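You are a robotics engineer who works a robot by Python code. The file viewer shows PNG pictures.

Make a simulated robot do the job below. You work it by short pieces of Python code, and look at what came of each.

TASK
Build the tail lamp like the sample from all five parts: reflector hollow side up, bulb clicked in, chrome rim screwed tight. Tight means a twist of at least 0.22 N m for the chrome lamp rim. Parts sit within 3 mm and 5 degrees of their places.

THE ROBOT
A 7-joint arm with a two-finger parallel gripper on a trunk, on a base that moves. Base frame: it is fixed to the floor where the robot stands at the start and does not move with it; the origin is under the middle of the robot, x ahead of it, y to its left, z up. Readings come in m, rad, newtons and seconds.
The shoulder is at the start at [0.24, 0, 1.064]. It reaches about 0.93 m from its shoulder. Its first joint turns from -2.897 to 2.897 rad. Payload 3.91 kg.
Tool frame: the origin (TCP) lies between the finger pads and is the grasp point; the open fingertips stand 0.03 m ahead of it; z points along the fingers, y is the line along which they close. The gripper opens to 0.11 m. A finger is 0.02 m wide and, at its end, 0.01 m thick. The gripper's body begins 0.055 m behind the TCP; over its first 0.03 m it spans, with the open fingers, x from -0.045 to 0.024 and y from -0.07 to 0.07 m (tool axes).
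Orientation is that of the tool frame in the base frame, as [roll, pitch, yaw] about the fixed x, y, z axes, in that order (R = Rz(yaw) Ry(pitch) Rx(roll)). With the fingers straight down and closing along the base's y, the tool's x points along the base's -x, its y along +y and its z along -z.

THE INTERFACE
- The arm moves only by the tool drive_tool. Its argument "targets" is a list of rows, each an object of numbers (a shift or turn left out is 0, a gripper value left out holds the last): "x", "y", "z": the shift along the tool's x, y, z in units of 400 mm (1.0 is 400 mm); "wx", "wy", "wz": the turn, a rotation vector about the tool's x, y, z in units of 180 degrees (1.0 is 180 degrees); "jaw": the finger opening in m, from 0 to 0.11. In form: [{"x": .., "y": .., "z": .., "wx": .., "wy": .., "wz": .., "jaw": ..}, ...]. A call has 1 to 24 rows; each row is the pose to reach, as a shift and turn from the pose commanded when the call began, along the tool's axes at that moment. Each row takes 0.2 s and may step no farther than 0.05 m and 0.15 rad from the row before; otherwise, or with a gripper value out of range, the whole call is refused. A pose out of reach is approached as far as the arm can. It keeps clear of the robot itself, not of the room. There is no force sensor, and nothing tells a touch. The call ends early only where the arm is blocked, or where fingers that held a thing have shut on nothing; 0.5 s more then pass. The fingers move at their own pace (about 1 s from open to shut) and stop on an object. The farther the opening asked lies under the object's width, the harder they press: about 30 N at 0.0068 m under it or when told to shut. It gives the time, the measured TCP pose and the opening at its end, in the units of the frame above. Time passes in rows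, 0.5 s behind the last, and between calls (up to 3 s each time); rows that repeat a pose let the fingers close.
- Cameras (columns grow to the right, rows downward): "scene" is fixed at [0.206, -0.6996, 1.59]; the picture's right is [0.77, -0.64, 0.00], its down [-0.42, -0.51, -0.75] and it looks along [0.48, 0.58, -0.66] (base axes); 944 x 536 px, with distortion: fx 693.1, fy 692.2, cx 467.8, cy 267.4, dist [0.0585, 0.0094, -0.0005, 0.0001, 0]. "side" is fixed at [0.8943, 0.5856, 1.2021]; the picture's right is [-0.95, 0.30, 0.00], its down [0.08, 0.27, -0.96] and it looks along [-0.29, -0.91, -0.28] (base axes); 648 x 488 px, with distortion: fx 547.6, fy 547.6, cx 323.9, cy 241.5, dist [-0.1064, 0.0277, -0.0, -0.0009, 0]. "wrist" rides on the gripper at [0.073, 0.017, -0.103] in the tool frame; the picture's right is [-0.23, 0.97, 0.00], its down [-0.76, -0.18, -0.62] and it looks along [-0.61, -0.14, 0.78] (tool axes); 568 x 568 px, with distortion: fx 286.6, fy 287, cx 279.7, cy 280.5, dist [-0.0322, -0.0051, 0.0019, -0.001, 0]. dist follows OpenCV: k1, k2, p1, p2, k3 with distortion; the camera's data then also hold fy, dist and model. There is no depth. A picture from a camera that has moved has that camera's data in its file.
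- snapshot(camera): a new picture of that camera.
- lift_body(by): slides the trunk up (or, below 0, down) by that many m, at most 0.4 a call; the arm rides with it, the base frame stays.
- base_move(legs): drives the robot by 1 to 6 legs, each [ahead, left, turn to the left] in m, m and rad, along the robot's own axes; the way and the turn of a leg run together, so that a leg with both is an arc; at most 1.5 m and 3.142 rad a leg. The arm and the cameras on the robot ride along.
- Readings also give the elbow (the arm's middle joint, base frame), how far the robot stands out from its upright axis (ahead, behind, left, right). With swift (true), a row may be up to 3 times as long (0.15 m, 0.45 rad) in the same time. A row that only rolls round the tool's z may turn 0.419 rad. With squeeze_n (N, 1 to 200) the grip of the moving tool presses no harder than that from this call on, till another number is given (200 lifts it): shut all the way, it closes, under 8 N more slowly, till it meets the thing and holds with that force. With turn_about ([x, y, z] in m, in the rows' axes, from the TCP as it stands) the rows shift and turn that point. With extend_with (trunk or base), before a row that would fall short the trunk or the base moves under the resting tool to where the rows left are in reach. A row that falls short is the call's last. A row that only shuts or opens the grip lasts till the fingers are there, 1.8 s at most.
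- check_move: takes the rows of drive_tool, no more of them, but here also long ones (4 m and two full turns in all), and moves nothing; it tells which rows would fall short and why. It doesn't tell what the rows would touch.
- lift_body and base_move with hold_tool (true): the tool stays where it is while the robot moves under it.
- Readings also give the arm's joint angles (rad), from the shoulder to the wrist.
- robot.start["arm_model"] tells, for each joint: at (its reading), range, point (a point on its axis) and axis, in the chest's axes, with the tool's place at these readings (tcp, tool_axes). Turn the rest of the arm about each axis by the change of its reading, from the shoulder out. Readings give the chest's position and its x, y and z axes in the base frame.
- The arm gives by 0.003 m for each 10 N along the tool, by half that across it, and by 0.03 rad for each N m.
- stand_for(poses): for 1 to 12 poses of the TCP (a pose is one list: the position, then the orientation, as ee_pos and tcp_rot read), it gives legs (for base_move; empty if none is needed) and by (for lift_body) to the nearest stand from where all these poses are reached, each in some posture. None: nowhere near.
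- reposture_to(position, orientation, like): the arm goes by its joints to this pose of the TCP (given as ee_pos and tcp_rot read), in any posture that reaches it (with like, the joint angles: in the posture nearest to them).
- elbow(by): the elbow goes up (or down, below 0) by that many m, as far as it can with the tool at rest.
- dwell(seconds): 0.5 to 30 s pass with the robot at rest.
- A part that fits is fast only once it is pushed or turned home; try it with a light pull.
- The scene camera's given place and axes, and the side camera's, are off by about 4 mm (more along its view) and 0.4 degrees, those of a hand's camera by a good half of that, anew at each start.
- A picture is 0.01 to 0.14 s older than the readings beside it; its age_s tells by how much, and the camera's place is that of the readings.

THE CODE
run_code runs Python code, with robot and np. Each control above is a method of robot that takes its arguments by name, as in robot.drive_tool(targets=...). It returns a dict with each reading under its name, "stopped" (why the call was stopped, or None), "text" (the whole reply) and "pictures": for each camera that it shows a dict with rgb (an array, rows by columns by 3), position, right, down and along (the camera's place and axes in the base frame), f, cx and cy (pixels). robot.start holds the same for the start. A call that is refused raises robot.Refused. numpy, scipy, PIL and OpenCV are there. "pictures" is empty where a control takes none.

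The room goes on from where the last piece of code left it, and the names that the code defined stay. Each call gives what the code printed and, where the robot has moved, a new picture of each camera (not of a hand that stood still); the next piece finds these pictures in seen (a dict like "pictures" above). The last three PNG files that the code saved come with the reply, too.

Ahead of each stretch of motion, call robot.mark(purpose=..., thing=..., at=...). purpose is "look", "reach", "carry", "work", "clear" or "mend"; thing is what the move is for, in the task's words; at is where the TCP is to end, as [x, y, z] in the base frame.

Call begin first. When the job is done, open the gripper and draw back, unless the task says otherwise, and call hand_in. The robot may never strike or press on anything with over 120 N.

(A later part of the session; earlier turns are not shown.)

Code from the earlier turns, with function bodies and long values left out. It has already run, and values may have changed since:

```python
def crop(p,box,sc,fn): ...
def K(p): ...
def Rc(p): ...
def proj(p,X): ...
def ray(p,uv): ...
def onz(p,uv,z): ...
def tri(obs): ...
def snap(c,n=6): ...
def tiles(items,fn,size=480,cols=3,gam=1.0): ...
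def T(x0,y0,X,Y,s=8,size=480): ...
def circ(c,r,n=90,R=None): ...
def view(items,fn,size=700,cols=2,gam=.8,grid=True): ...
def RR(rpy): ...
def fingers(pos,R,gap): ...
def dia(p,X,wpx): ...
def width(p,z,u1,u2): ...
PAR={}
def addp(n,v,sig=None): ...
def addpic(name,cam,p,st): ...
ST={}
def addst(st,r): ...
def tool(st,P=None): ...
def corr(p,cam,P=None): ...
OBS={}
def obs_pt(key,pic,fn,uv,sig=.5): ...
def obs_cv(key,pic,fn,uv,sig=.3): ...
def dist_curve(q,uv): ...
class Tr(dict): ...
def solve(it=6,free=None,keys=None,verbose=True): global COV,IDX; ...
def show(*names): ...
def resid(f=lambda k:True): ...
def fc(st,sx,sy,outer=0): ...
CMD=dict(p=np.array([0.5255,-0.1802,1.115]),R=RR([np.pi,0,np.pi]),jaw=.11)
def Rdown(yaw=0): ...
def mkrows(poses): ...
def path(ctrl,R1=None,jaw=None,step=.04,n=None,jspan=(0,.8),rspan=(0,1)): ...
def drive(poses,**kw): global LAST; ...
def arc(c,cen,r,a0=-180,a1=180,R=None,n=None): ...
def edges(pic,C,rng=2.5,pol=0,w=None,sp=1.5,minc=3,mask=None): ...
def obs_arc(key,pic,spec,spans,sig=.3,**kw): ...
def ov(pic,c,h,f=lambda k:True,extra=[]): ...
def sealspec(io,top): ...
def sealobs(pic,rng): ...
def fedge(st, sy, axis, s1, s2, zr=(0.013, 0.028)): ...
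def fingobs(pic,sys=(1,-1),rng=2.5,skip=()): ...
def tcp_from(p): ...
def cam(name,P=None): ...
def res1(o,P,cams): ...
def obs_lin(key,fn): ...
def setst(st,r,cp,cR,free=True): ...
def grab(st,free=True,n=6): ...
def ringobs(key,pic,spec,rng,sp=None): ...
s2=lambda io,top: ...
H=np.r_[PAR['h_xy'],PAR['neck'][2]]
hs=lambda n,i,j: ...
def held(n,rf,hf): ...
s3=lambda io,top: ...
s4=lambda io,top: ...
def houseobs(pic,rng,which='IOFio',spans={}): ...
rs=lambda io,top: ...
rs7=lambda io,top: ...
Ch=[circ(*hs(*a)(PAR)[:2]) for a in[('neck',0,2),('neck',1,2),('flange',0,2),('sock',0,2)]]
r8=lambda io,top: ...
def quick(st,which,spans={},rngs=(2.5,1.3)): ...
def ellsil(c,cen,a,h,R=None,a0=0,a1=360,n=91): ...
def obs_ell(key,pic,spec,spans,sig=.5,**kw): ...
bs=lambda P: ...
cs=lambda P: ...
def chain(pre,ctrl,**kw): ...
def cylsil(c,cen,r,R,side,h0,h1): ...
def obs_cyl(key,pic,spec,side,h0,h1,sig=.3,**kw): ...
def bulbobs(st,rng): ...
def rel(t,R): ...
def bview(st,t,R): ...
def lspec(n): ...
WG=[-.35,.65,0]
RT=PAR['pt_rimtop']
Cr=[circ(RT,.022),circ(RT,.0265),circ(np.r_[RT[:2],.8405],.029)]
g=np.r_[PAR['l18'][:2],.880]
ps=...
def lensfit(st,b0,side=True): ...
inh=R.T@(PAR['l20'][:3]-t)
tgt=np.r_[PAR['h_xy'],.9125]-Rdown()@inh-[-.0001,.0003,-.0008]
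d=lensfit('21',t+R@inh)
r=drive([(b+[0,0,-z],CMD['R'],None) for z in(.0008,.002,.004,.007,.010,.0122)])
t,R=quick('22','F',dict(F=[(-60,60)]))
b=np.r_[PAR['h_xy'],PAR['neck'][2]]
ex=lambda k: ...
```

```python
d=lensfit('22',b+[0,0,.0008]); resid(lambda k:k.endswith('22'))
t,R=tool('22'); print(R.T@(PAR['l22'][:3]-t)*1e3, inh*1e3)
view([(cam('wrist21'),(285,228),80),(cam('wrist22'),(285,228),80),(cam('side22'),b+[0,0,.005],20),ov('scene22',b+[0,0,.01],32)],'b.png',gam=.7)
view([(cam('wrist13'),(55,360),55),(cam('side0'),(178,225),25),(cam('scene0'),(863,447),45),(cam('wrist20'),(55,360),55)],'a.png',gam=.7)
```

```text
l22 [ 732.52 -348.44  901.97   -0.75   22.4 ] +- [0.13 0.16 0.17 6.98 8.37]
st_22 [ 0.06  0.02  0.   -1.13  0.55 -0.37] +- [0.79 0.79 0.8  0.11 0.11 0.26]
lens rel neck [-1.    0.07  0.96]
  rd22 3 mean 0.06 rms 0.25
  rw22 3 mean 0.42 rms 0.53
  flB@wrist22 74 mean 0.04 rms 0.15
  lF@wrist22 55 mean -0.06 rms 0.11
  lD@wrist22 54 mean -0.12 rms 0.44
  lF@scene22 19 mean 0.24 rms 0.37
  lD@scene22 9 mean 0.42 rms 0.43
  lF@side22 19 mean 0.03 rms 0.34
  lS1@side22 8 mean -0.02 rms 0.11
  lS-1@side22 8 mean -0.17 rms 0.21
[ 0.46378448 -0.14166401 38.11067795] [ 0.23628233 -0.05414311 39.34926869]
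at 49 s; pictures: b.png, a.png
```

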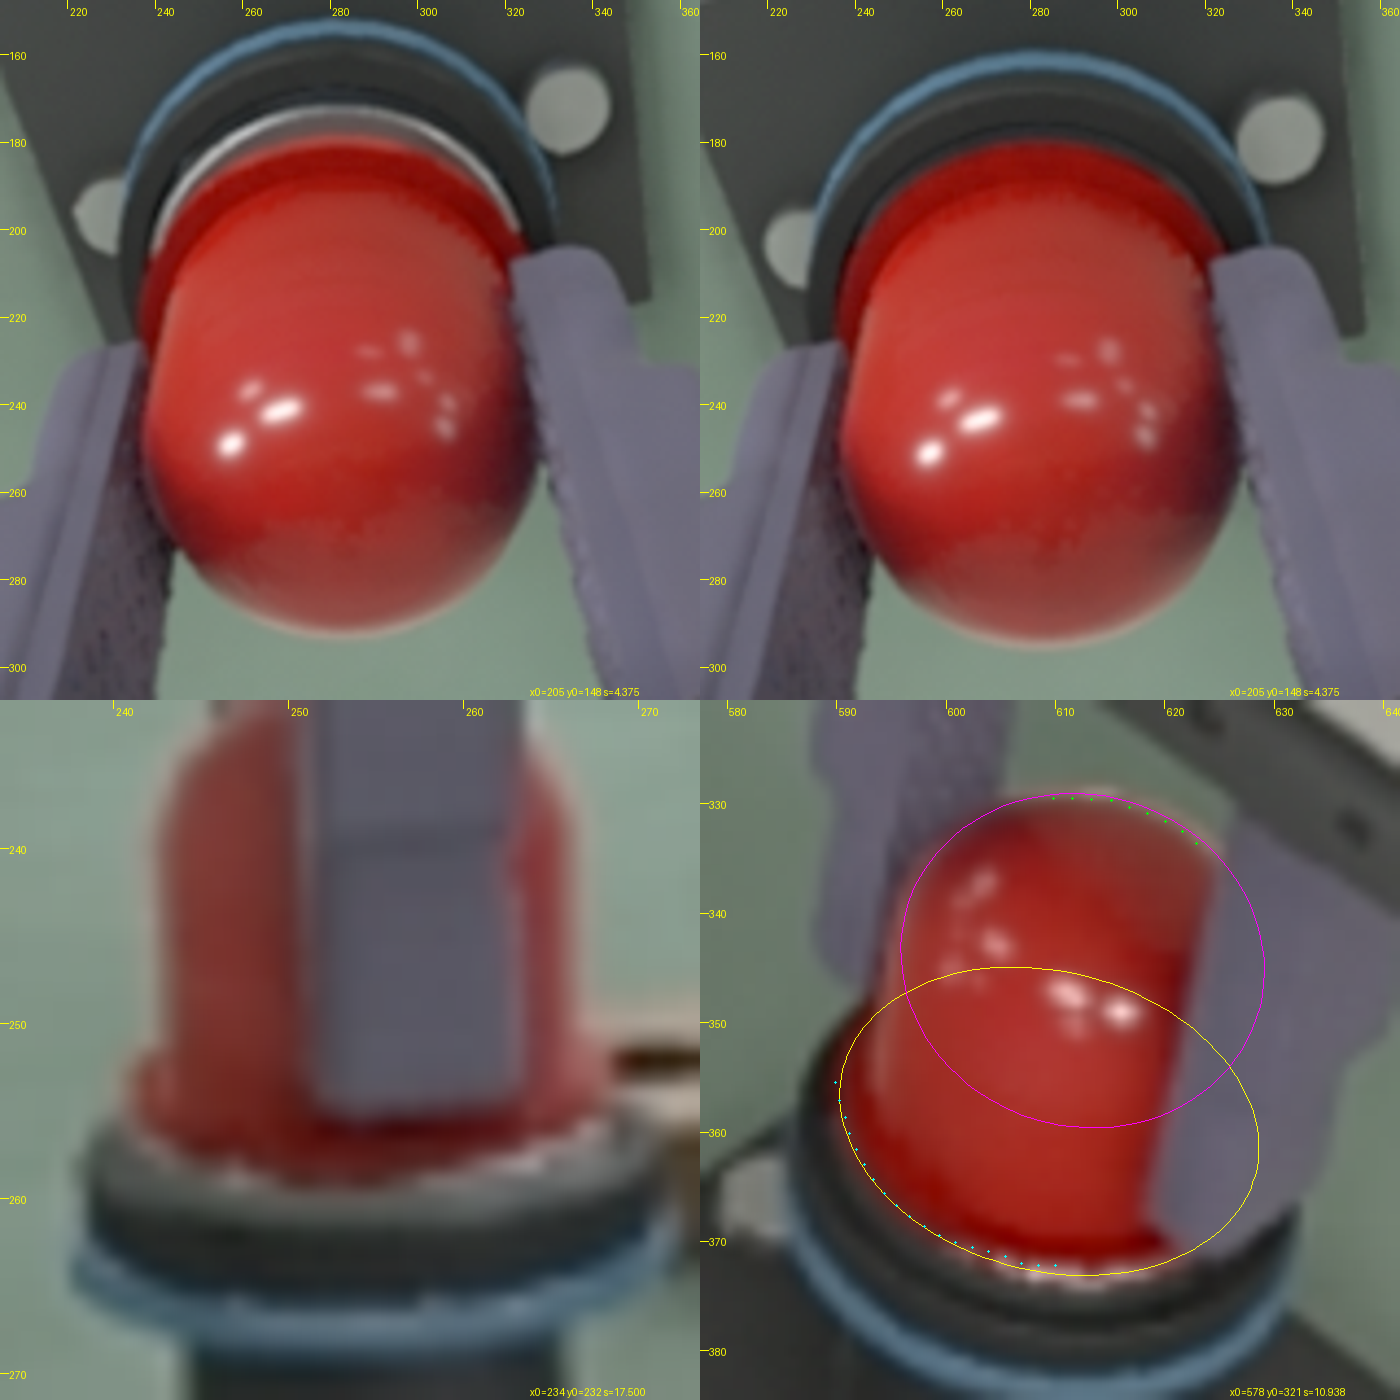

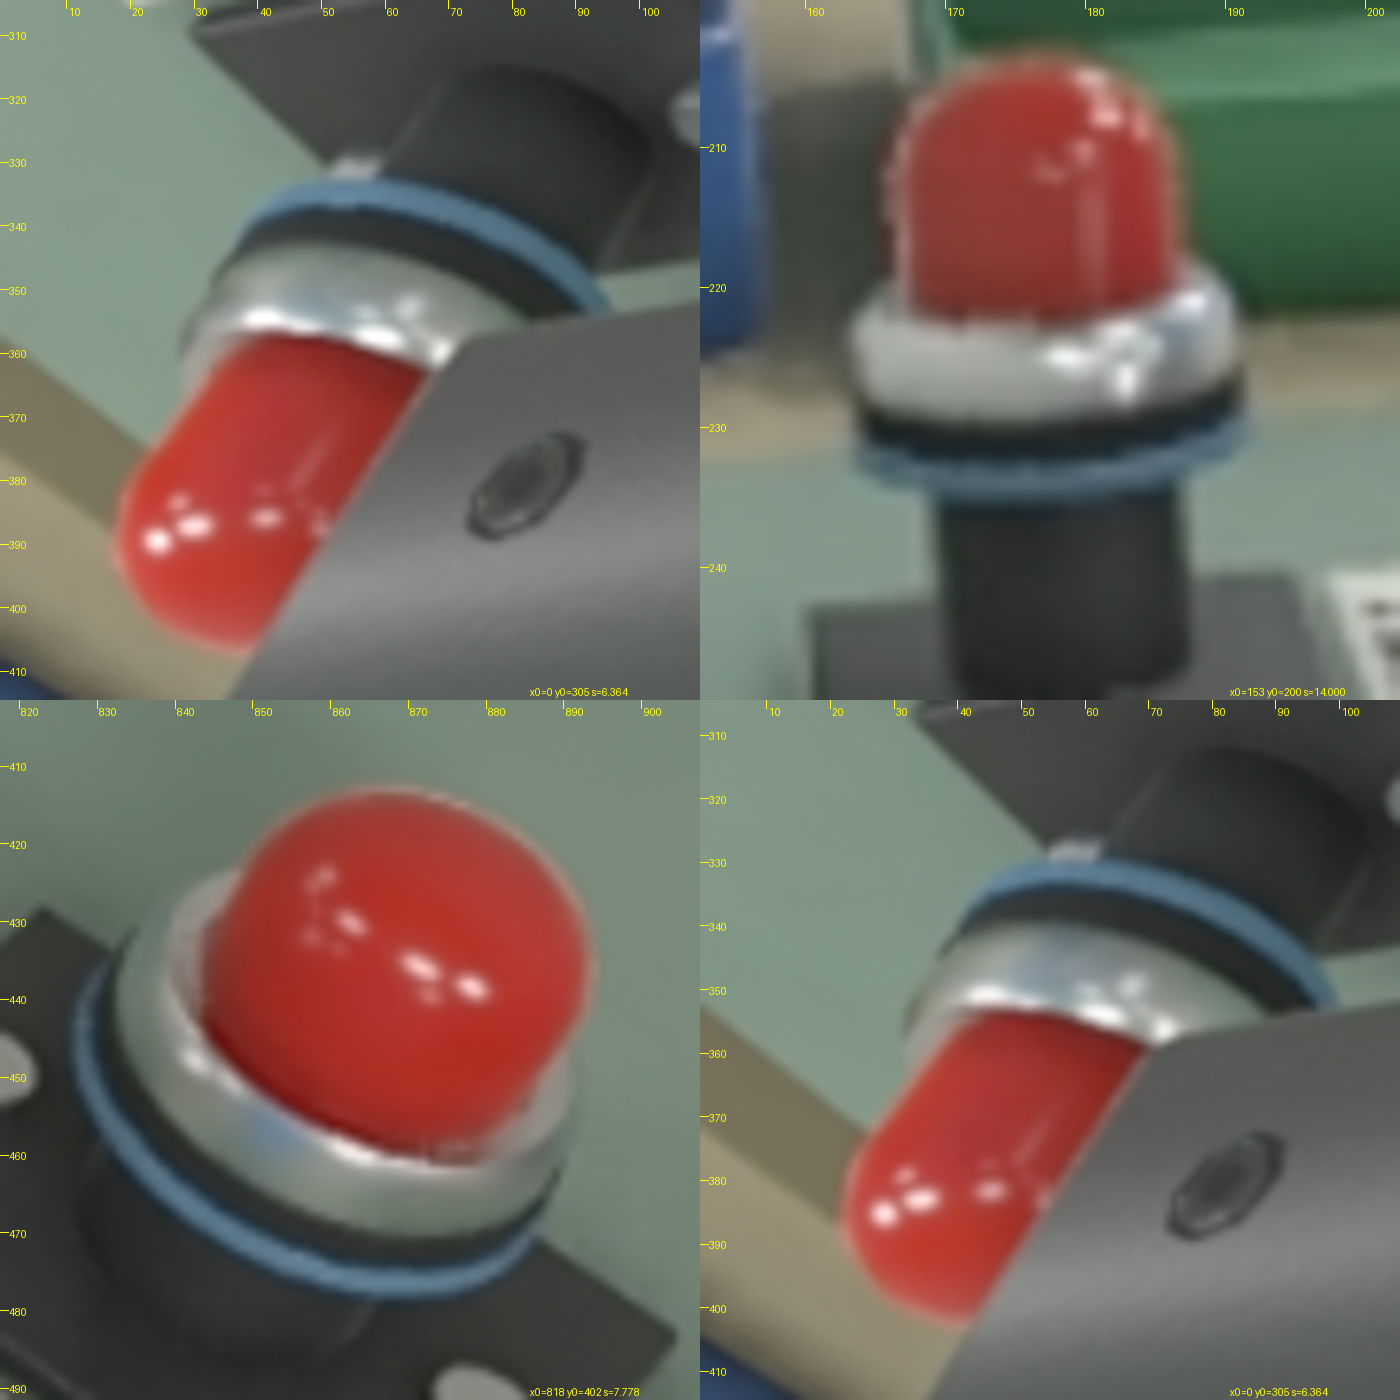

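```python
b=CMD['p'].copy()
robot.mark(purpose="clear",thing="red lens",at=(b+[0,0,.044]).tolist())
r=drive([(b,CMD['R'],.056)]+[(b+[0,0,z],CMD['R'],.082) for z in(.008,.026,.044)])
tgt=np.r_[RT[:2],.900]-[-.0004,.0009,-.0006]
robot.mark(purpose="reach",thing="chrome rim",at=[tgt[0],tgt[1],.872])
ps=path([CMD['p']+[-.015,.05,.03],tgt+[0,0,.09],tgt],R1=Rdown(2.3),n=21)
r=drive(ps)
grab('23')
b=np.r_[PAR['h_xy'],PAR['neck'][2]]
view([(cam('wrist23'),RT,70,Cr),(cam('side23'),RT+[0,0,.01],40,Cr+fingers(*tool('23'),ST['23']['gap']))]+[(cam(k),c_,h,ex(k)) for k,c_,h in[('side23',b+[0,0,.01],25),('scene23',b+[0,0,.01],32)]],'b.png',gam=.7)
```

```text
t 50.7 pos [0.7347, -0.3498, 0.9843] err mm [ 0.6 -0.9 -0.1] mrad [ 0.6 -1.   0.6] gap 0.0825 q [-0.044, 1.766, 1.492, 1.288, 1.403, 1.698, 1.878] chest [0.1413, 0.0008, 1.0642]  
t 55.4 pos [0.6319, 0.0278, 0.8991] err mm [-1.   1.3 -1.5] mrad [-1.7  3.3  2.6] gap 0.0825 q [-1.173, 1.787, 1.564, 2.182, 1.388, 1.452, -0.157] chest [0.1406, -0.0005, 1.0633]  
23 rd-cmd [-1.   1.3 -1.5] cam-cmd [-0.7  2.1 -0.9] rot [-1.7  3.3  2.6] [-0.4  1.2  3. ]
at 55 s; pictures: scene, wrist, side, b.png
```

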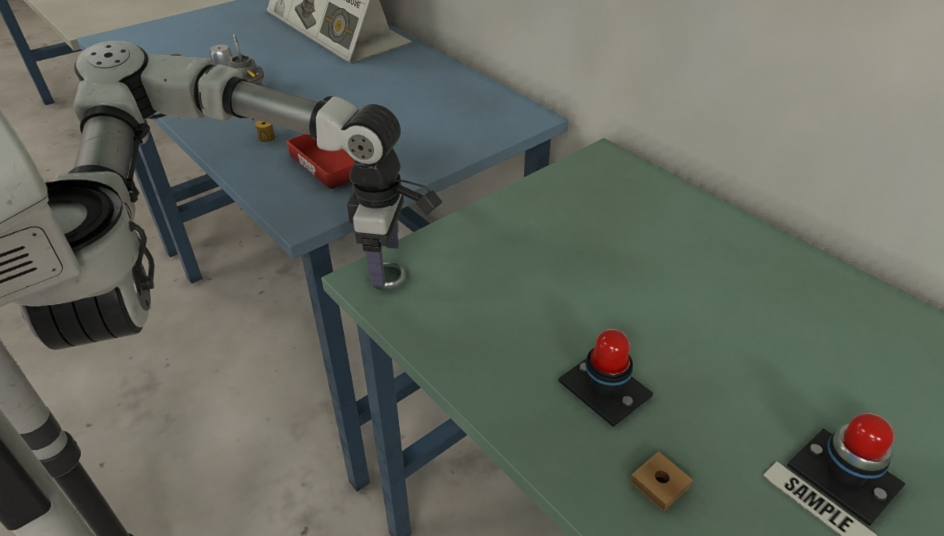

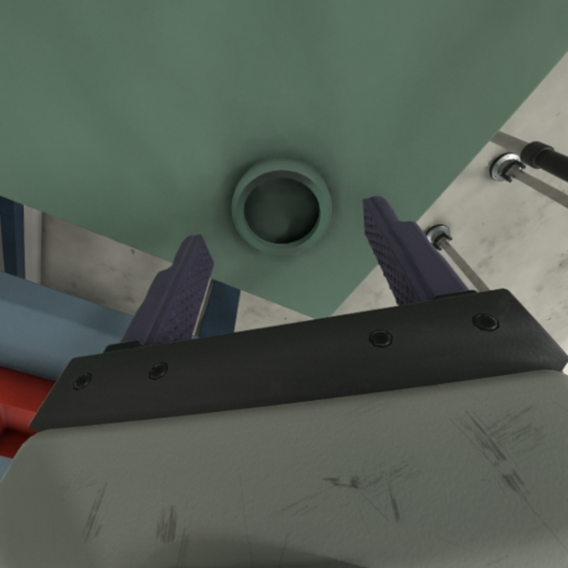

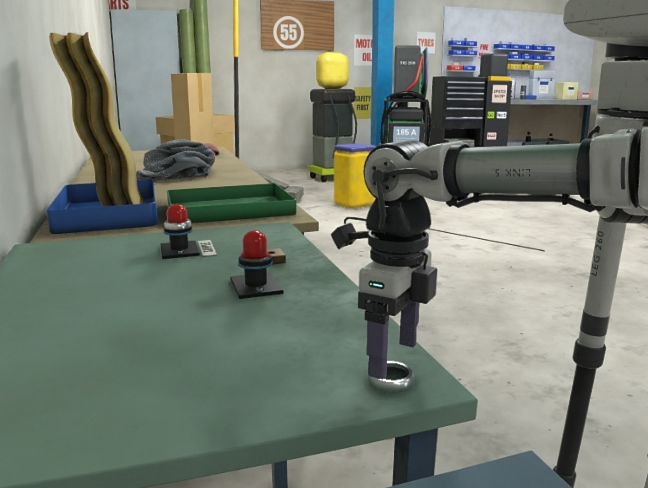

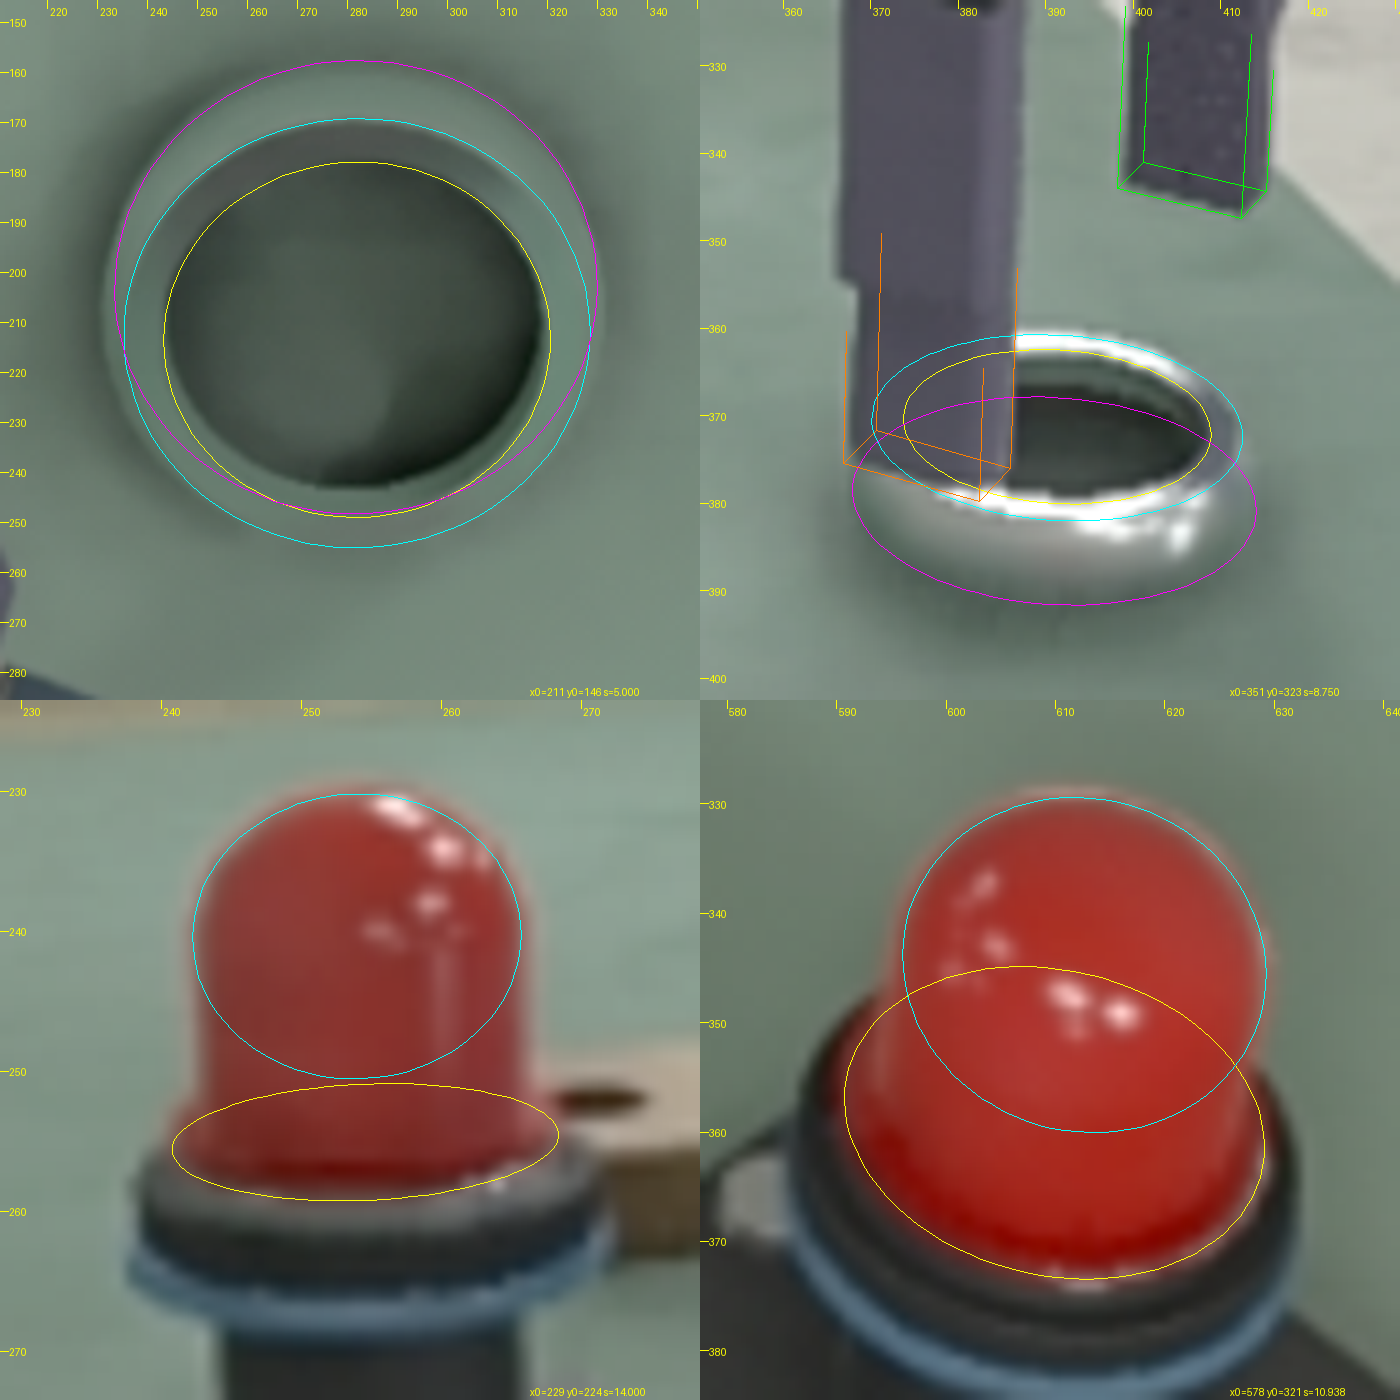

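```python
addp('l23',np.r_[b,0,0],np.array([1,1,1,.01,.01])); fb,cy,dm=lspec('l23')
addp('r0',np.r_[RT,0,0],np.array([1,1,1,1e-4,1e-4])); addp('rim',[.0215,.0045,.0295,.012,.0265])  # hole r, lip depth, outer r, height, flat top r
def rspec(n):
    return dict(IT=held(n,lambda P:P['rim'][0],lambda P:0),IB=held(n,lambda P:P['rim'][0],lambda P:-P['rim'][1]),
                OB=held(n,lambda P:P['rim'][2],lambda P:-P['rim'][3]),OT=held(n,lambda P:P['rim'][4],lambda P:0))
q=rspec('r0')
obs_lin('rimtie',lambda P:(P['pt_rimtop']-P['r0'][:3])/.0002)
obs_lin('rimtab',lambda P:(P['r0'][2]-P['rim'][3]-P['l18'][2])/.0003)
# sample
sp,_=tri([(cam('scene0'),np.array([868.,437.])),(cam('side0'),np.array([176.7,212.]))]); print(sp,_)
addp('smp',np.r_[sp[:2],.901,0,0],np.array([1,1,1,1e-4,1e-4])); addp('smpz',[.8855,.896])
sfb,scy,sdm=lspec('smp')
sfl=lambda P:(np.r_[P['smp'][:2],P['smpz'][0]],P['flange'][0],None); srb=lambda P:(np.r_[P['smp'][:2],P['smpz'][1]],P['rim'][2],None)
for rng in(2.5,1.5):
    for pic in['scene23','side23']:
        obs_ell('lD',pic,dm,[(100,260)],w=WG,rng=1.5)
    for s in(1,-1): obs_cyl('lS','side23',cy,s,.012,.027,w=WG,rng=1.5)
    obs_arc('rIT','wrist23',q['IT'],[(-75,75)],pol=1,rng=rng); obs_arc('rIB','wrist23',q['IB'],[(110,250)],pol=1,rng=rng)
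    obs_arc('rOB','wrist23',q['OB'],[(-80,80)],pol=-1,rng=rng,minc=2)
    obs_arc('rIT','wrist18',q['IT'],[(-180,180)],pol=1,rng=1.5); obs_arc('rIB','wrist18',q['IB'],[(130,230)],pol=1,rng=1.5)
    obs_arc('rOB','wrist18',q['OB'],[(-80,80)],pol=-1,rng=rng,minc=2)
    obs_arc('rIB','side0',q['IB'],[(140,220)],pol=1,rng=1.2)
    fingobs('side23',(1,),1.5); fingobs('wrist23')
    for pic in['scene0','side0']:
        obs_ell('sD',pic,sdm,[(100,260)],w=WG,rng=rng)
        obs_arc('sF',pic,sfl,[(-40,40)],w=[0,0,-1],rng=rng)
        obs_arc('sR',pic,srb,[(-60,60)],pol=-1,rng=rng)
    for pic in['wrist13','wrist20']:
        obs_arc('sF',pic,sfl,[(-40,40)],w=[0,0,-1],rng=rng); obs_arc('sR',pic,srb,[(-50,40)],pol=-1,rng=rng)
    solve(2)
show('l23','h_xy','neck','flange','r0','rim','smp','smpz','st_23','cam_wrist','lens'); resid(lambda k:k[:2] in('rI','rO','sD','sF','sR'))
view([ov('wrist23',RT,65),ov('scene0',(863,447),45),ov('side0',(178,225),25),ov('wrist20',(55,360),55)],'b.png',gam=.7)
```

```text
[ 0.8526886  -0.6192654   0.92690836] [array([ 2.3, -1.9]), array([1.2, 1. ])]
l23 [ 733.11 -348.42  901.41   -0.61   -1.52] +- [0.3  0.49 0.66 9.96 9.36]
h_xy [ 733.53 -348.5 ] +- [0.17 0.13]
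neck [ 25.11  18.58 900.96] +- [0.04 0.04 0.54]
flange [ 30.83 887.95 885.33] +- [   0.08 1000.      0.55]
r0 [632.85  27.32 852.61  -0.     0.  ] +- [0.22 0.24 0.56 0.1  0.1 ]
rim [21.9   5.75 28.95 10.7  26.5 ] +- [   0.06    0.19    0.09    0.37 1000.  ]
smp [ 855.16 -617.39  901.61    0.      0.  ] +- [0.38 0.36 0.73 0.1  0.1 ]
smpz [885.59 897.7 ] +- [0.65 0.66]
st_23 [ 0.04  0.12 -0.06 -1.07  1.79 -1.04] +- [0.79 0.79 0.79 0.23 0.24 0.25]
cam_wrist [-5.9   0.45  0.97 -1.32  0.02  0.25] +- [1.04 0.87 0.51 0.14 0.34 0.42]
lens [24.71 20.87 28.1  16.05] +- [0.11 0.06 0.49 0.74]
  rIT@wrist23 60 mean 0.04 rms 0.22
  rIB@wrist23 56 mean 0.03 rms 0.15
  rOB@wrist23 78 mean 0.04 rms 0.47
  rIT@wrist18 143 mean -0.04 rms 0.13
  rIB@wrist18 41 mean 0.04 rms 0.14
  rOB@wrist18 48 mean 0.07 rms 0.49
  rIB@side0 14 mean -0.09 rms 0.17
  sD@scene0 37 mean -0.07 rms 0.23
  sF@scene0 29 mean -0.04 rms 0.07
  sR@scene0 39 mean 0.03 rms 0.10
  sD@side0 15 mean 0.28 rms 0.46
  sF@side0 10 mean 0.12 rms 0.17
  sR@side0 15 mean 0.12 rms 0.25
  sF@wrist13 25 mean 0.01 rms 0.12
  sR@wrist13 24 mean -0.02 rms 0.15
  sF@wrist20 24 mean -0.02 rms 0.18
  sR@wrist20 26 mean -0.04 rms 0.10
at 55 s; pictures: b.png
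```

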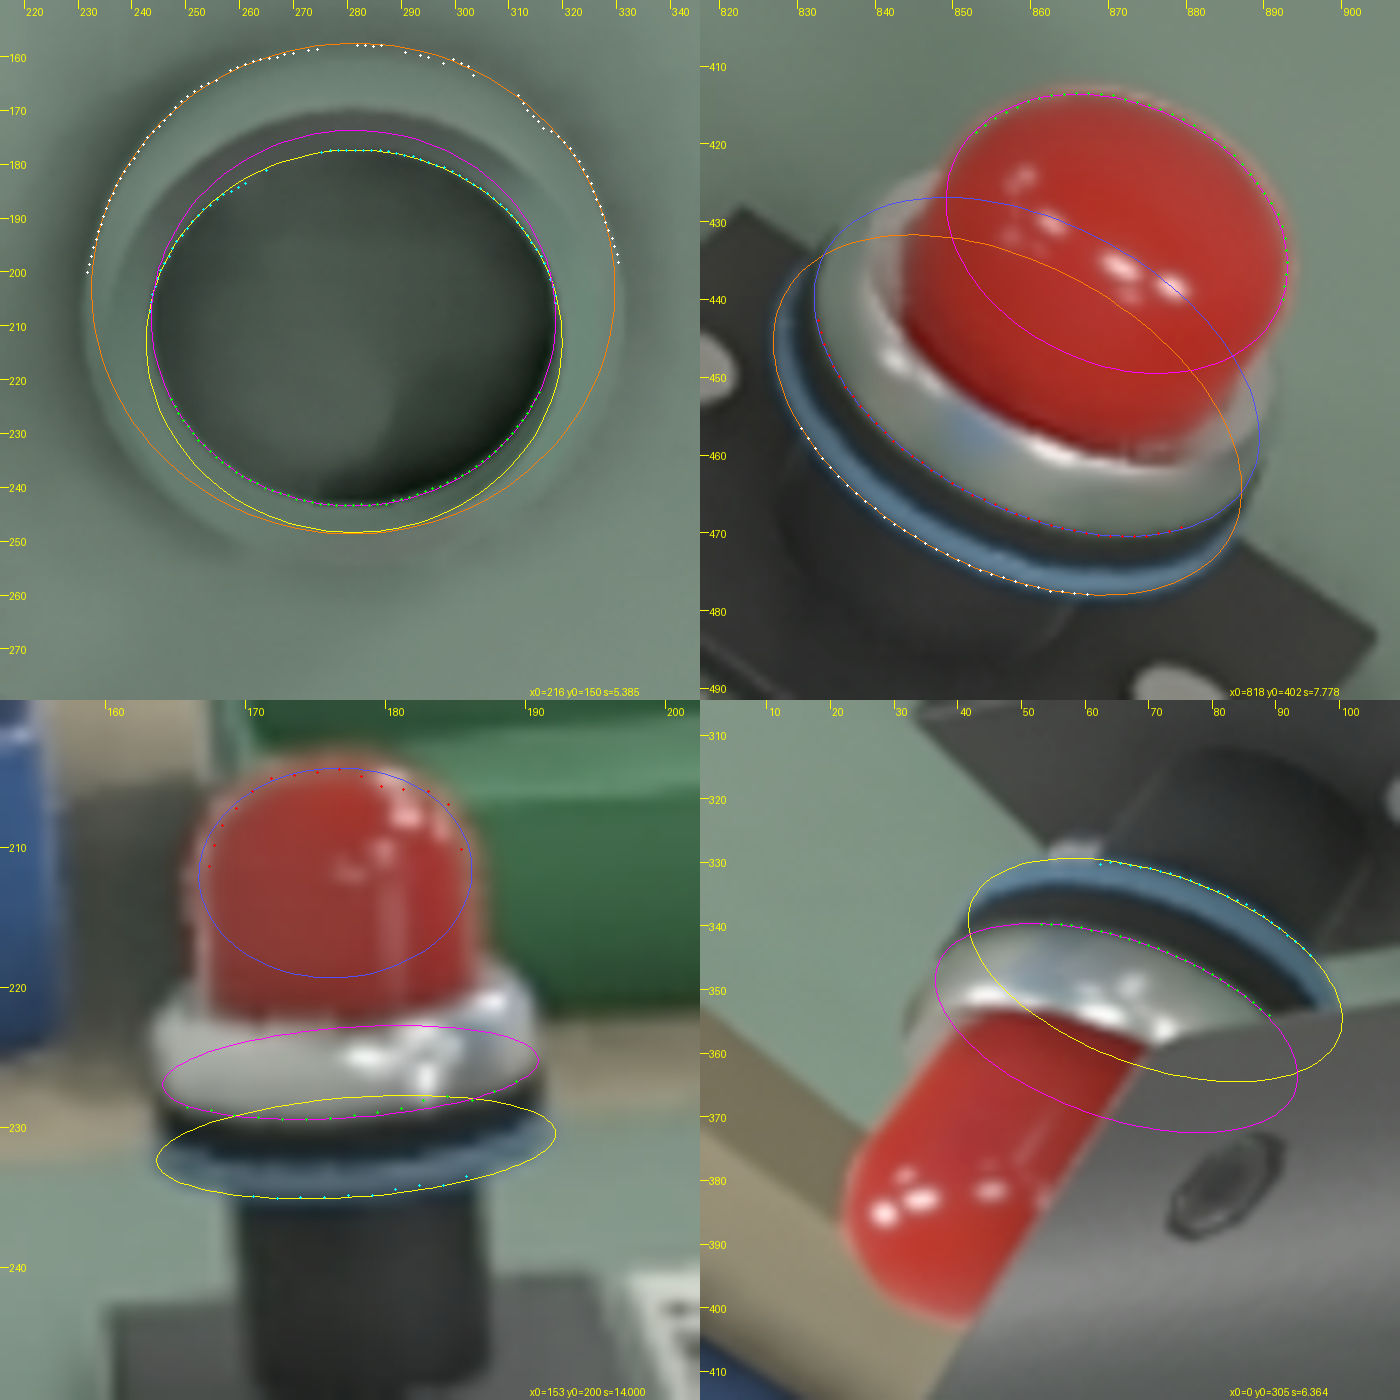

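```python
t,R=tool('23'); g=np.r_[PAR['r0'][:2],.8720]
e=(PAR['st_23'][3:]+np.array([-.0006,.001,-.0007]))/2
ps=path([g-e],n=4); ps.append((ps[-1][0],ps[-1][1],0.))
r=drive(ps,squeeze_n=15)
grab('24')
addp('r24',PAR['r0'],np.array([.0006,.0006,.0001,1e-4,1e-4])); q=rspec('r24')
for rng in(3,1.5):
    obs_arc('rIT','wrist24',q['IT'],[(-75,75)],pol=1,rng=rng); obs_arc('rIB','wrist24',q['IB'],[(120,240)],pol=1,rng=rng)
    solve(2,free=['r24','st_24'],keys=lambda k:k.endswith('24'))
t,R=tool('24'); inh=R.T@(PAR['r24'][:3]-t); print(inh*1e3)
tgt=np.r_[PAR['h_xy'],.985]
ps=path([CMD['p']+[0,0,.15],tgt+[0,0,.06],tgt],R1=Rdown(4.6),n=22)
print(robot.check_move(targets=mkrows(ps))['text'])
view([ov('wrist24',RT,75),(cam('side24'),RT,35)],'b.png',gam=.7)
```

```text
t 57.9 pos [0.6333, 0.0269, 0.872] err mm [-0.4  1.  -0.9] mrad [-2.3  4.1  0.6] gap 0.0559 q [-1.159, 1.758, 1.628, 2.183, 1.447, 1.417, -0.168] chest [0.1406, -0.0005, 1.0633]  
24 rd-cmd [-0.4  1.  -0.9] cam-cmd [-1.7  1.8 -0.2] rot [-2.3  4.1  0.6] [-0.7  2.2  4.1]
[ 0.10237648 -0.03779288 19.35588468]
every row is in reach
at 58 s; pictures: scene, wrist, side, b.png
```

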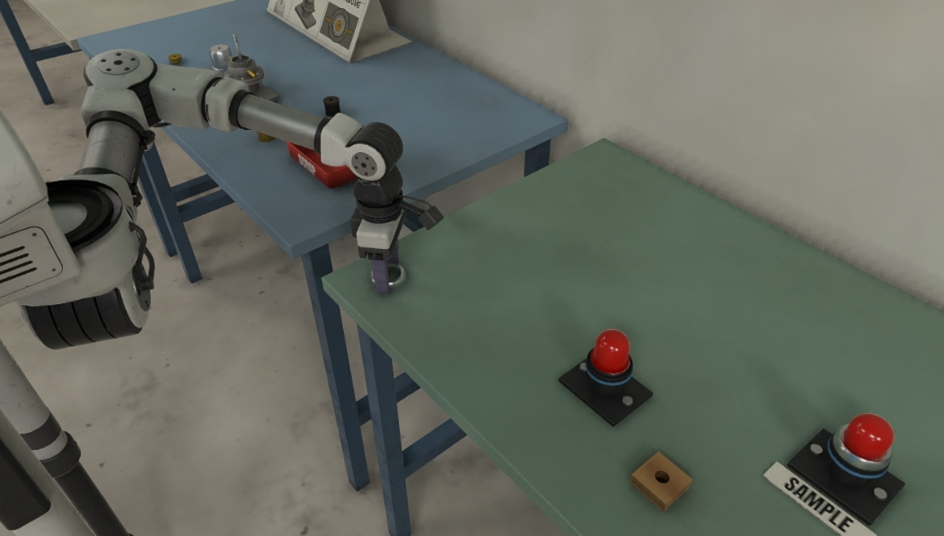

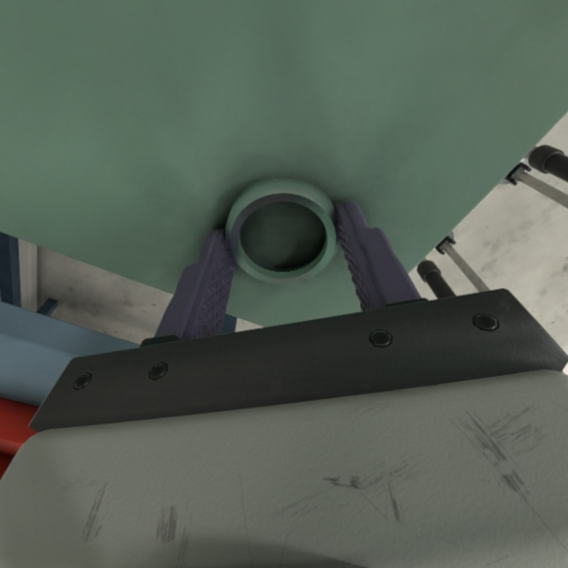

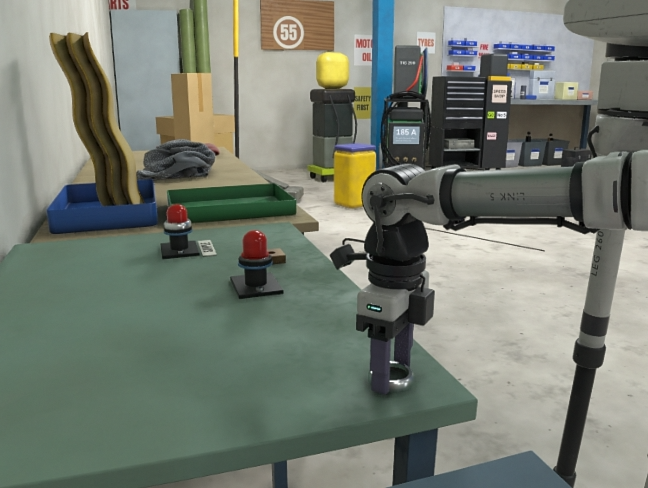

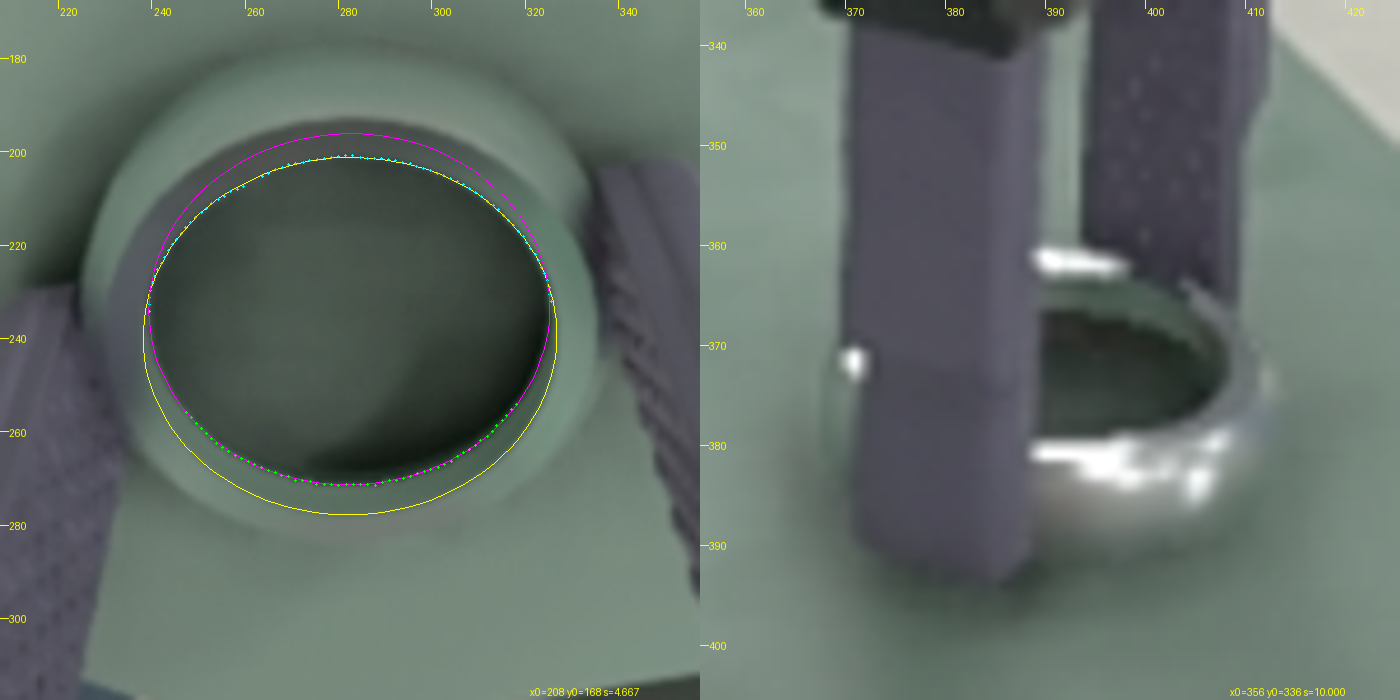

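```python
tgt=np.r_[PAR['h_xy'],.981]-[-.0002,.0003,-.0008]
robot.mark(purpose="carry",thing="chrome rim",at=[tgt[0],tgt[1],.933])
ps=path([CMD['p']+[0,0,.15],tgt+[0,0,.07],tgt],R1=Rdown(4.6),n=21)
print(np.round([p[0] for p in ps[-7:]],3))
r=drive(ps); grab('25')
t,R=quick('25','F',dict(F=[(-60,60)]),rngs=(3.5,1.5)); show('st_25')
c=t+R@inh; print((c-np.r_[PAR['h_xy'],PAR['neck'][2]])*1e3)
def rimc(c): return [circ(c,.0219),circ(c-[0,0,.00575],.0219),circ(c-[0,0,.0107],.02895)]
view([ov('wrist25',(285,215),85,extra=rimc(c)),(cam('wrist25'),(285,215),85),(cam('side25'),c,35,rimc(c)),(cam('scene25'),c,40,rimc(c))],'b.png',gam=.7)
```

```text
[[ 0.712 -0.267  1.018]
 [ 0.719 -0.295  1.015]
 [ 0.726 -0.318  1.009]
 [ 0.73  -0.336  1.002]
 [ 0.733 -0.346  0.992]
 [ 0.734 -0.349  0.985]
 [ 0.734 -0.349  0.982]]
t 62.4 pos [0.7332, -0.3482, 0.981] err mm [-0.5  0.6 -0.8] mrad [-1.5 -4.4 -4.4] gap 0.0557 q [-0.049, 1.888, 1.656, 1.304, 1.248, 1.573, -2.695] chest [0.1406, -0.0009, 1.0626]  
25 rd-cmd [-0.5  0.6 -0.8] cam-cmd [-1.3  1.1  0.6] rot [-1.5 -4.4 -4.4] [-2.2 -5.3 -2.3]
st_25 [-0.12 -0.04 -0.   -0.54  0.53 -0.53] +- [0.78 0.79 0.8  0.14 0.12 0.34]
[-0.27432706  0.29744998 60.95565937]
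at 62 s; pictures: scene, wrist, side, b.png
```

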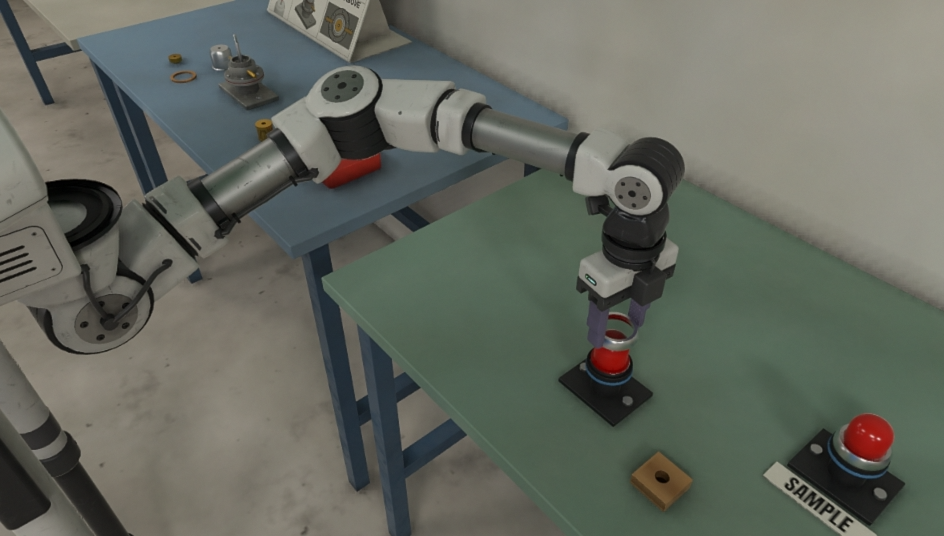

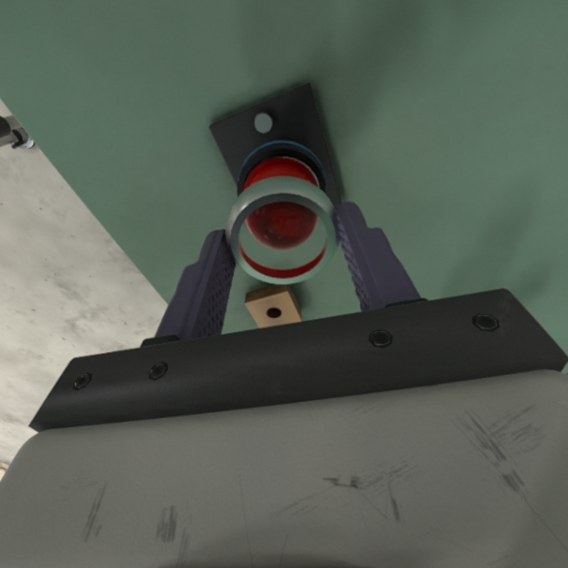

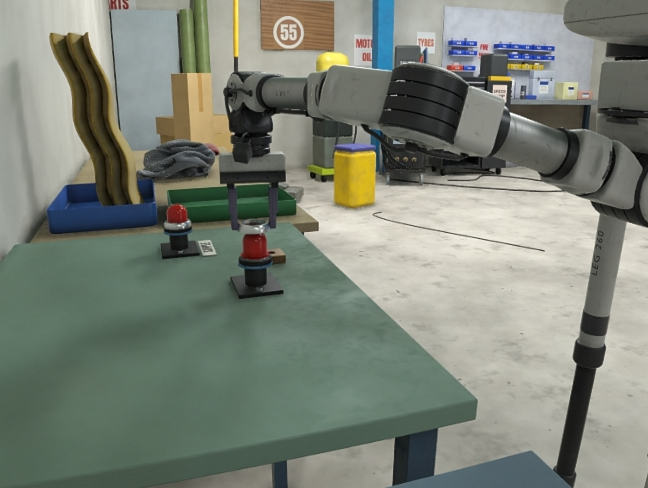

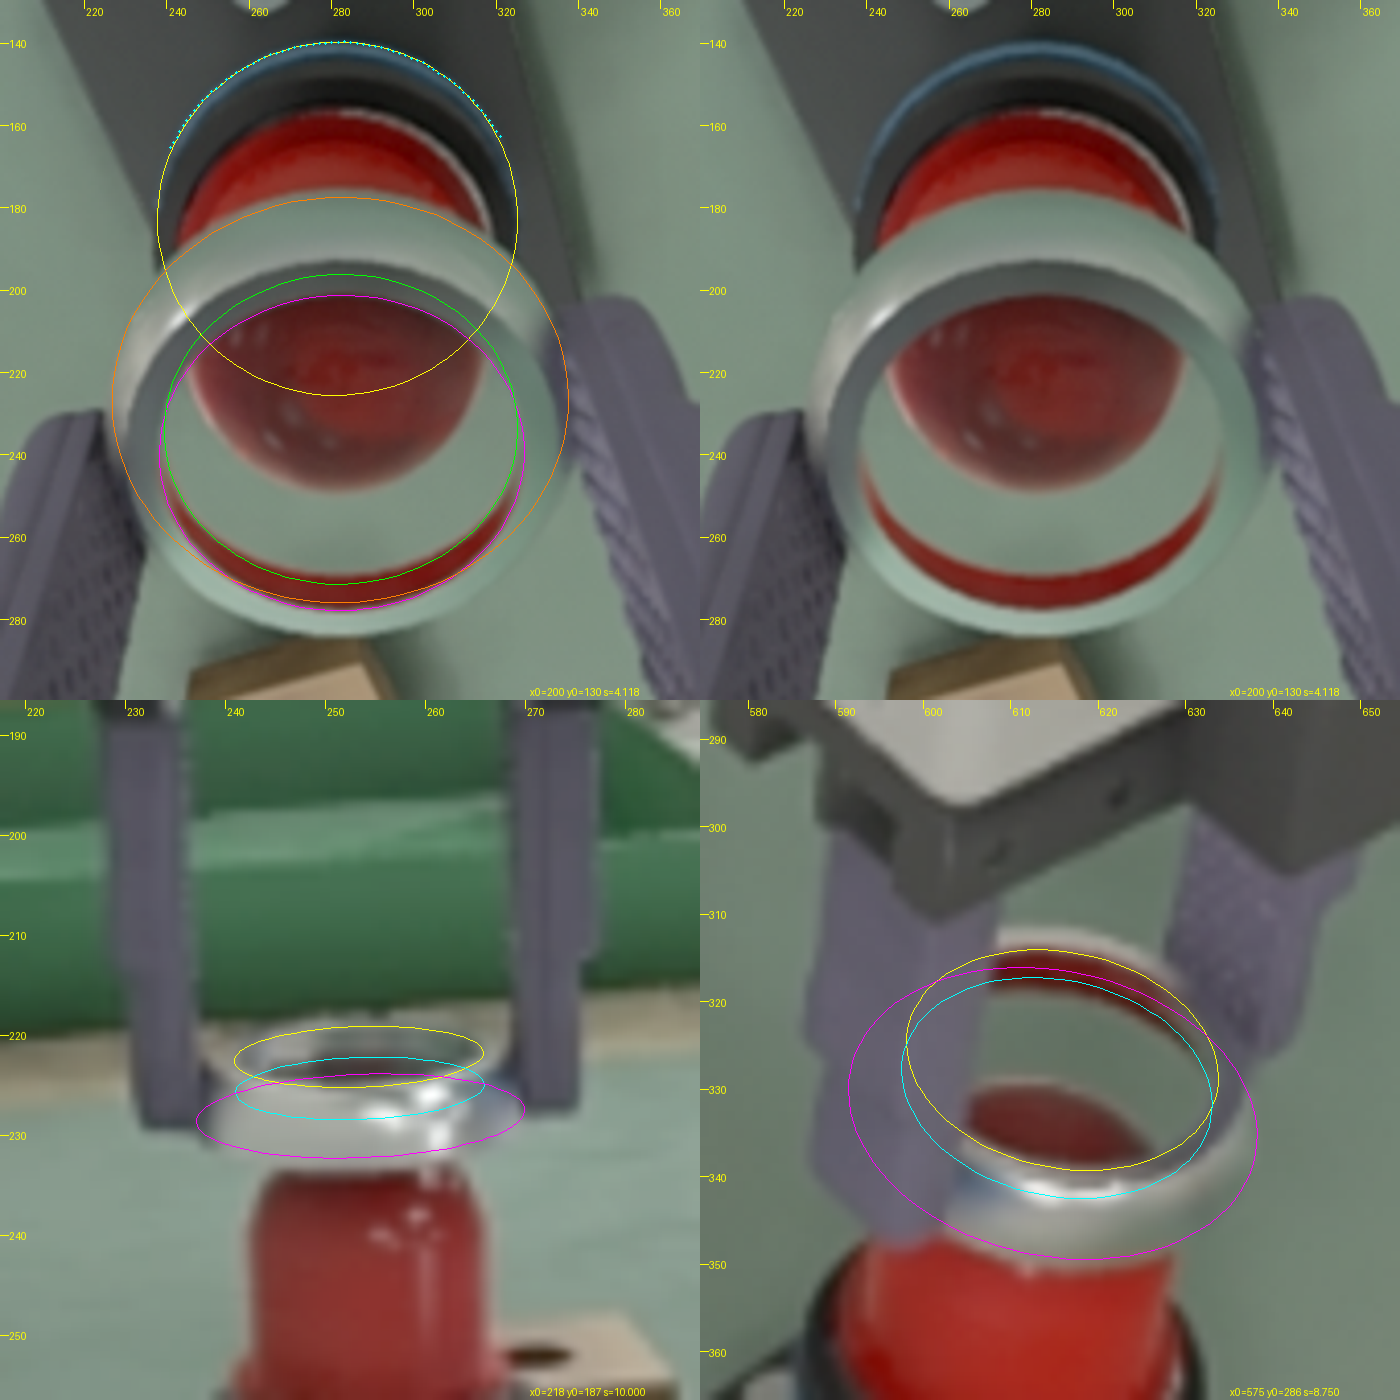

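```python
for k in [k for k in OBS if k[:3] in('rOB','rIB')]: OBS.pop(k)
addp('r25',np.r_[c,0,0],np.array([1,1,1,.02,.02])); q=rspec('r25'); PAR['rim'][3]=.013
for rng in(2,1.3):
    obs_arc('rIT','wrist25',q['IT'],[(-40,40),(115,245)],w=[0,1,0],rng=rng)
    obs_arc('rOB','wrist25',q['OB'],[(-38,38)],w=[0,-1,0],rng=rng)
    obs_arc('rOB2','wrist25',q['OB'],[(-52,-46),(46,70)],w=[0,-1,0],rng=rng)
    obs_arc('rIT','scene25',q['IT'],[(130,200)],w=[0,1,0],rng=1.3)
    obs_arc('rOB','scene25',q['OB'],[(-30,35)],w=[0,-1,0],rng=1.5)
    obs_arc('rOB','side25',q['OB'],[(-30,15)],w=[0,-1,0],rng=1.5)
    solve(2,free=['r25','st_25','rim','r0','r24'],keys=lambda k:k.endswith('25') or k[:3] in('rIT','rim'))
show('r25','rim','st_25'); t,R=tool('25'); print(R.T@(PAR['r25'][:3]-t)*1e3,inh*1e3)
solve(2,free=['smp','smpz'],keys=lambda k:k[:2] in('sD','sF','sR')); show('smpz')
inh=(inh+R.T@(PAR['r25'][:3]-t))/2; hr=PAR['rim'][3]
c=t+R@inh; aim=(PAR['h_xy']+PAR['l23'][:2])/2
d=np.r_[aim-c[:2],(.9055+hr)-c[2]]; print(d)
assert np.linalg.norm(d[:2])<.0015 and -.047<d[2]<-.04
r=drive(path([CMD['p']+np.r_[d[:2],-.008],CMD['p']+d],n=7)); grab('26',free=False)
def rimstate(st):
    t,R=quick(st,'F',dict(F=[(-55,55)]),rngs=(3.5,1.5)); show('st_'+st)
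    c=t+R@inh; print('rim bottom rel neck top',np.round((c-np.r_[PAR['h_xy'],PAR['neck'][2]+hr])*1e3,2))
    E=[circ(c,PAR['rim'][0]),circ(c-[0,0,hr],PAR['rim'][2])]
    view([ov('wrist'+st,(285,230),85,extra=E),(cam('side'+st),H+[0,0,.005],26),(cam('side'+st),H+[0,0,.005],26,E),(cam('scene'+st),H+[0,0,.01],36,E)],'b.png',gam=.7)
rimstate('26')
```

```text
r25 [ 733.36 -348.06  962.13   -0.95   -9.36] +- [0.14 0.13 0.18 7.1  7.52]
rim [21.9   4.5  28.79 13.51 26.5 ] +- [   0.04 1000.      0.12    0.24 1000.  ]
st_25 [-0.04 -0.07  0.01 -0.57  0.53 -0.5 ] +- [0.77 0.78 0.8  0.13 0.12 0.32]
[ 0.2626408   0.07102418 19.17810976] [ 0.10237648 -0.03779288 19.35588468]
smpz [885.6  897.61] +- [0.13 0.13]
[ 0.00003075 -0.00032789 -0.04303197]
t 64.3 pos [0.7343, -0.3488, 0.9388] err mm [0.5 0.3 0. ] mrad [-1.2 -1.5  1.6] gap 0.0563 q [-0.054, 1.836, 1.696, 1.337, 1.283, 1.511, -2.717] chest [0.1406, -0.0009, 1.0626]  
26 rd-cmd [0.5 0.3 0. ] cam-cmd [-0.1  1.5 -0.3] rot [-1.2 -1.5  1.6] [-3.3 -1.6  4.5]
st_26 [-0.06  0.07 -0.   -0.7   0.33 -0.21] +- [0.8  0.8  0.8  0.12 0.13 0.41]
rim bottom rel neck top [-0.4  -0.16  4.82]
at 64 s; pictures: scene, wrist, side, b.png
```

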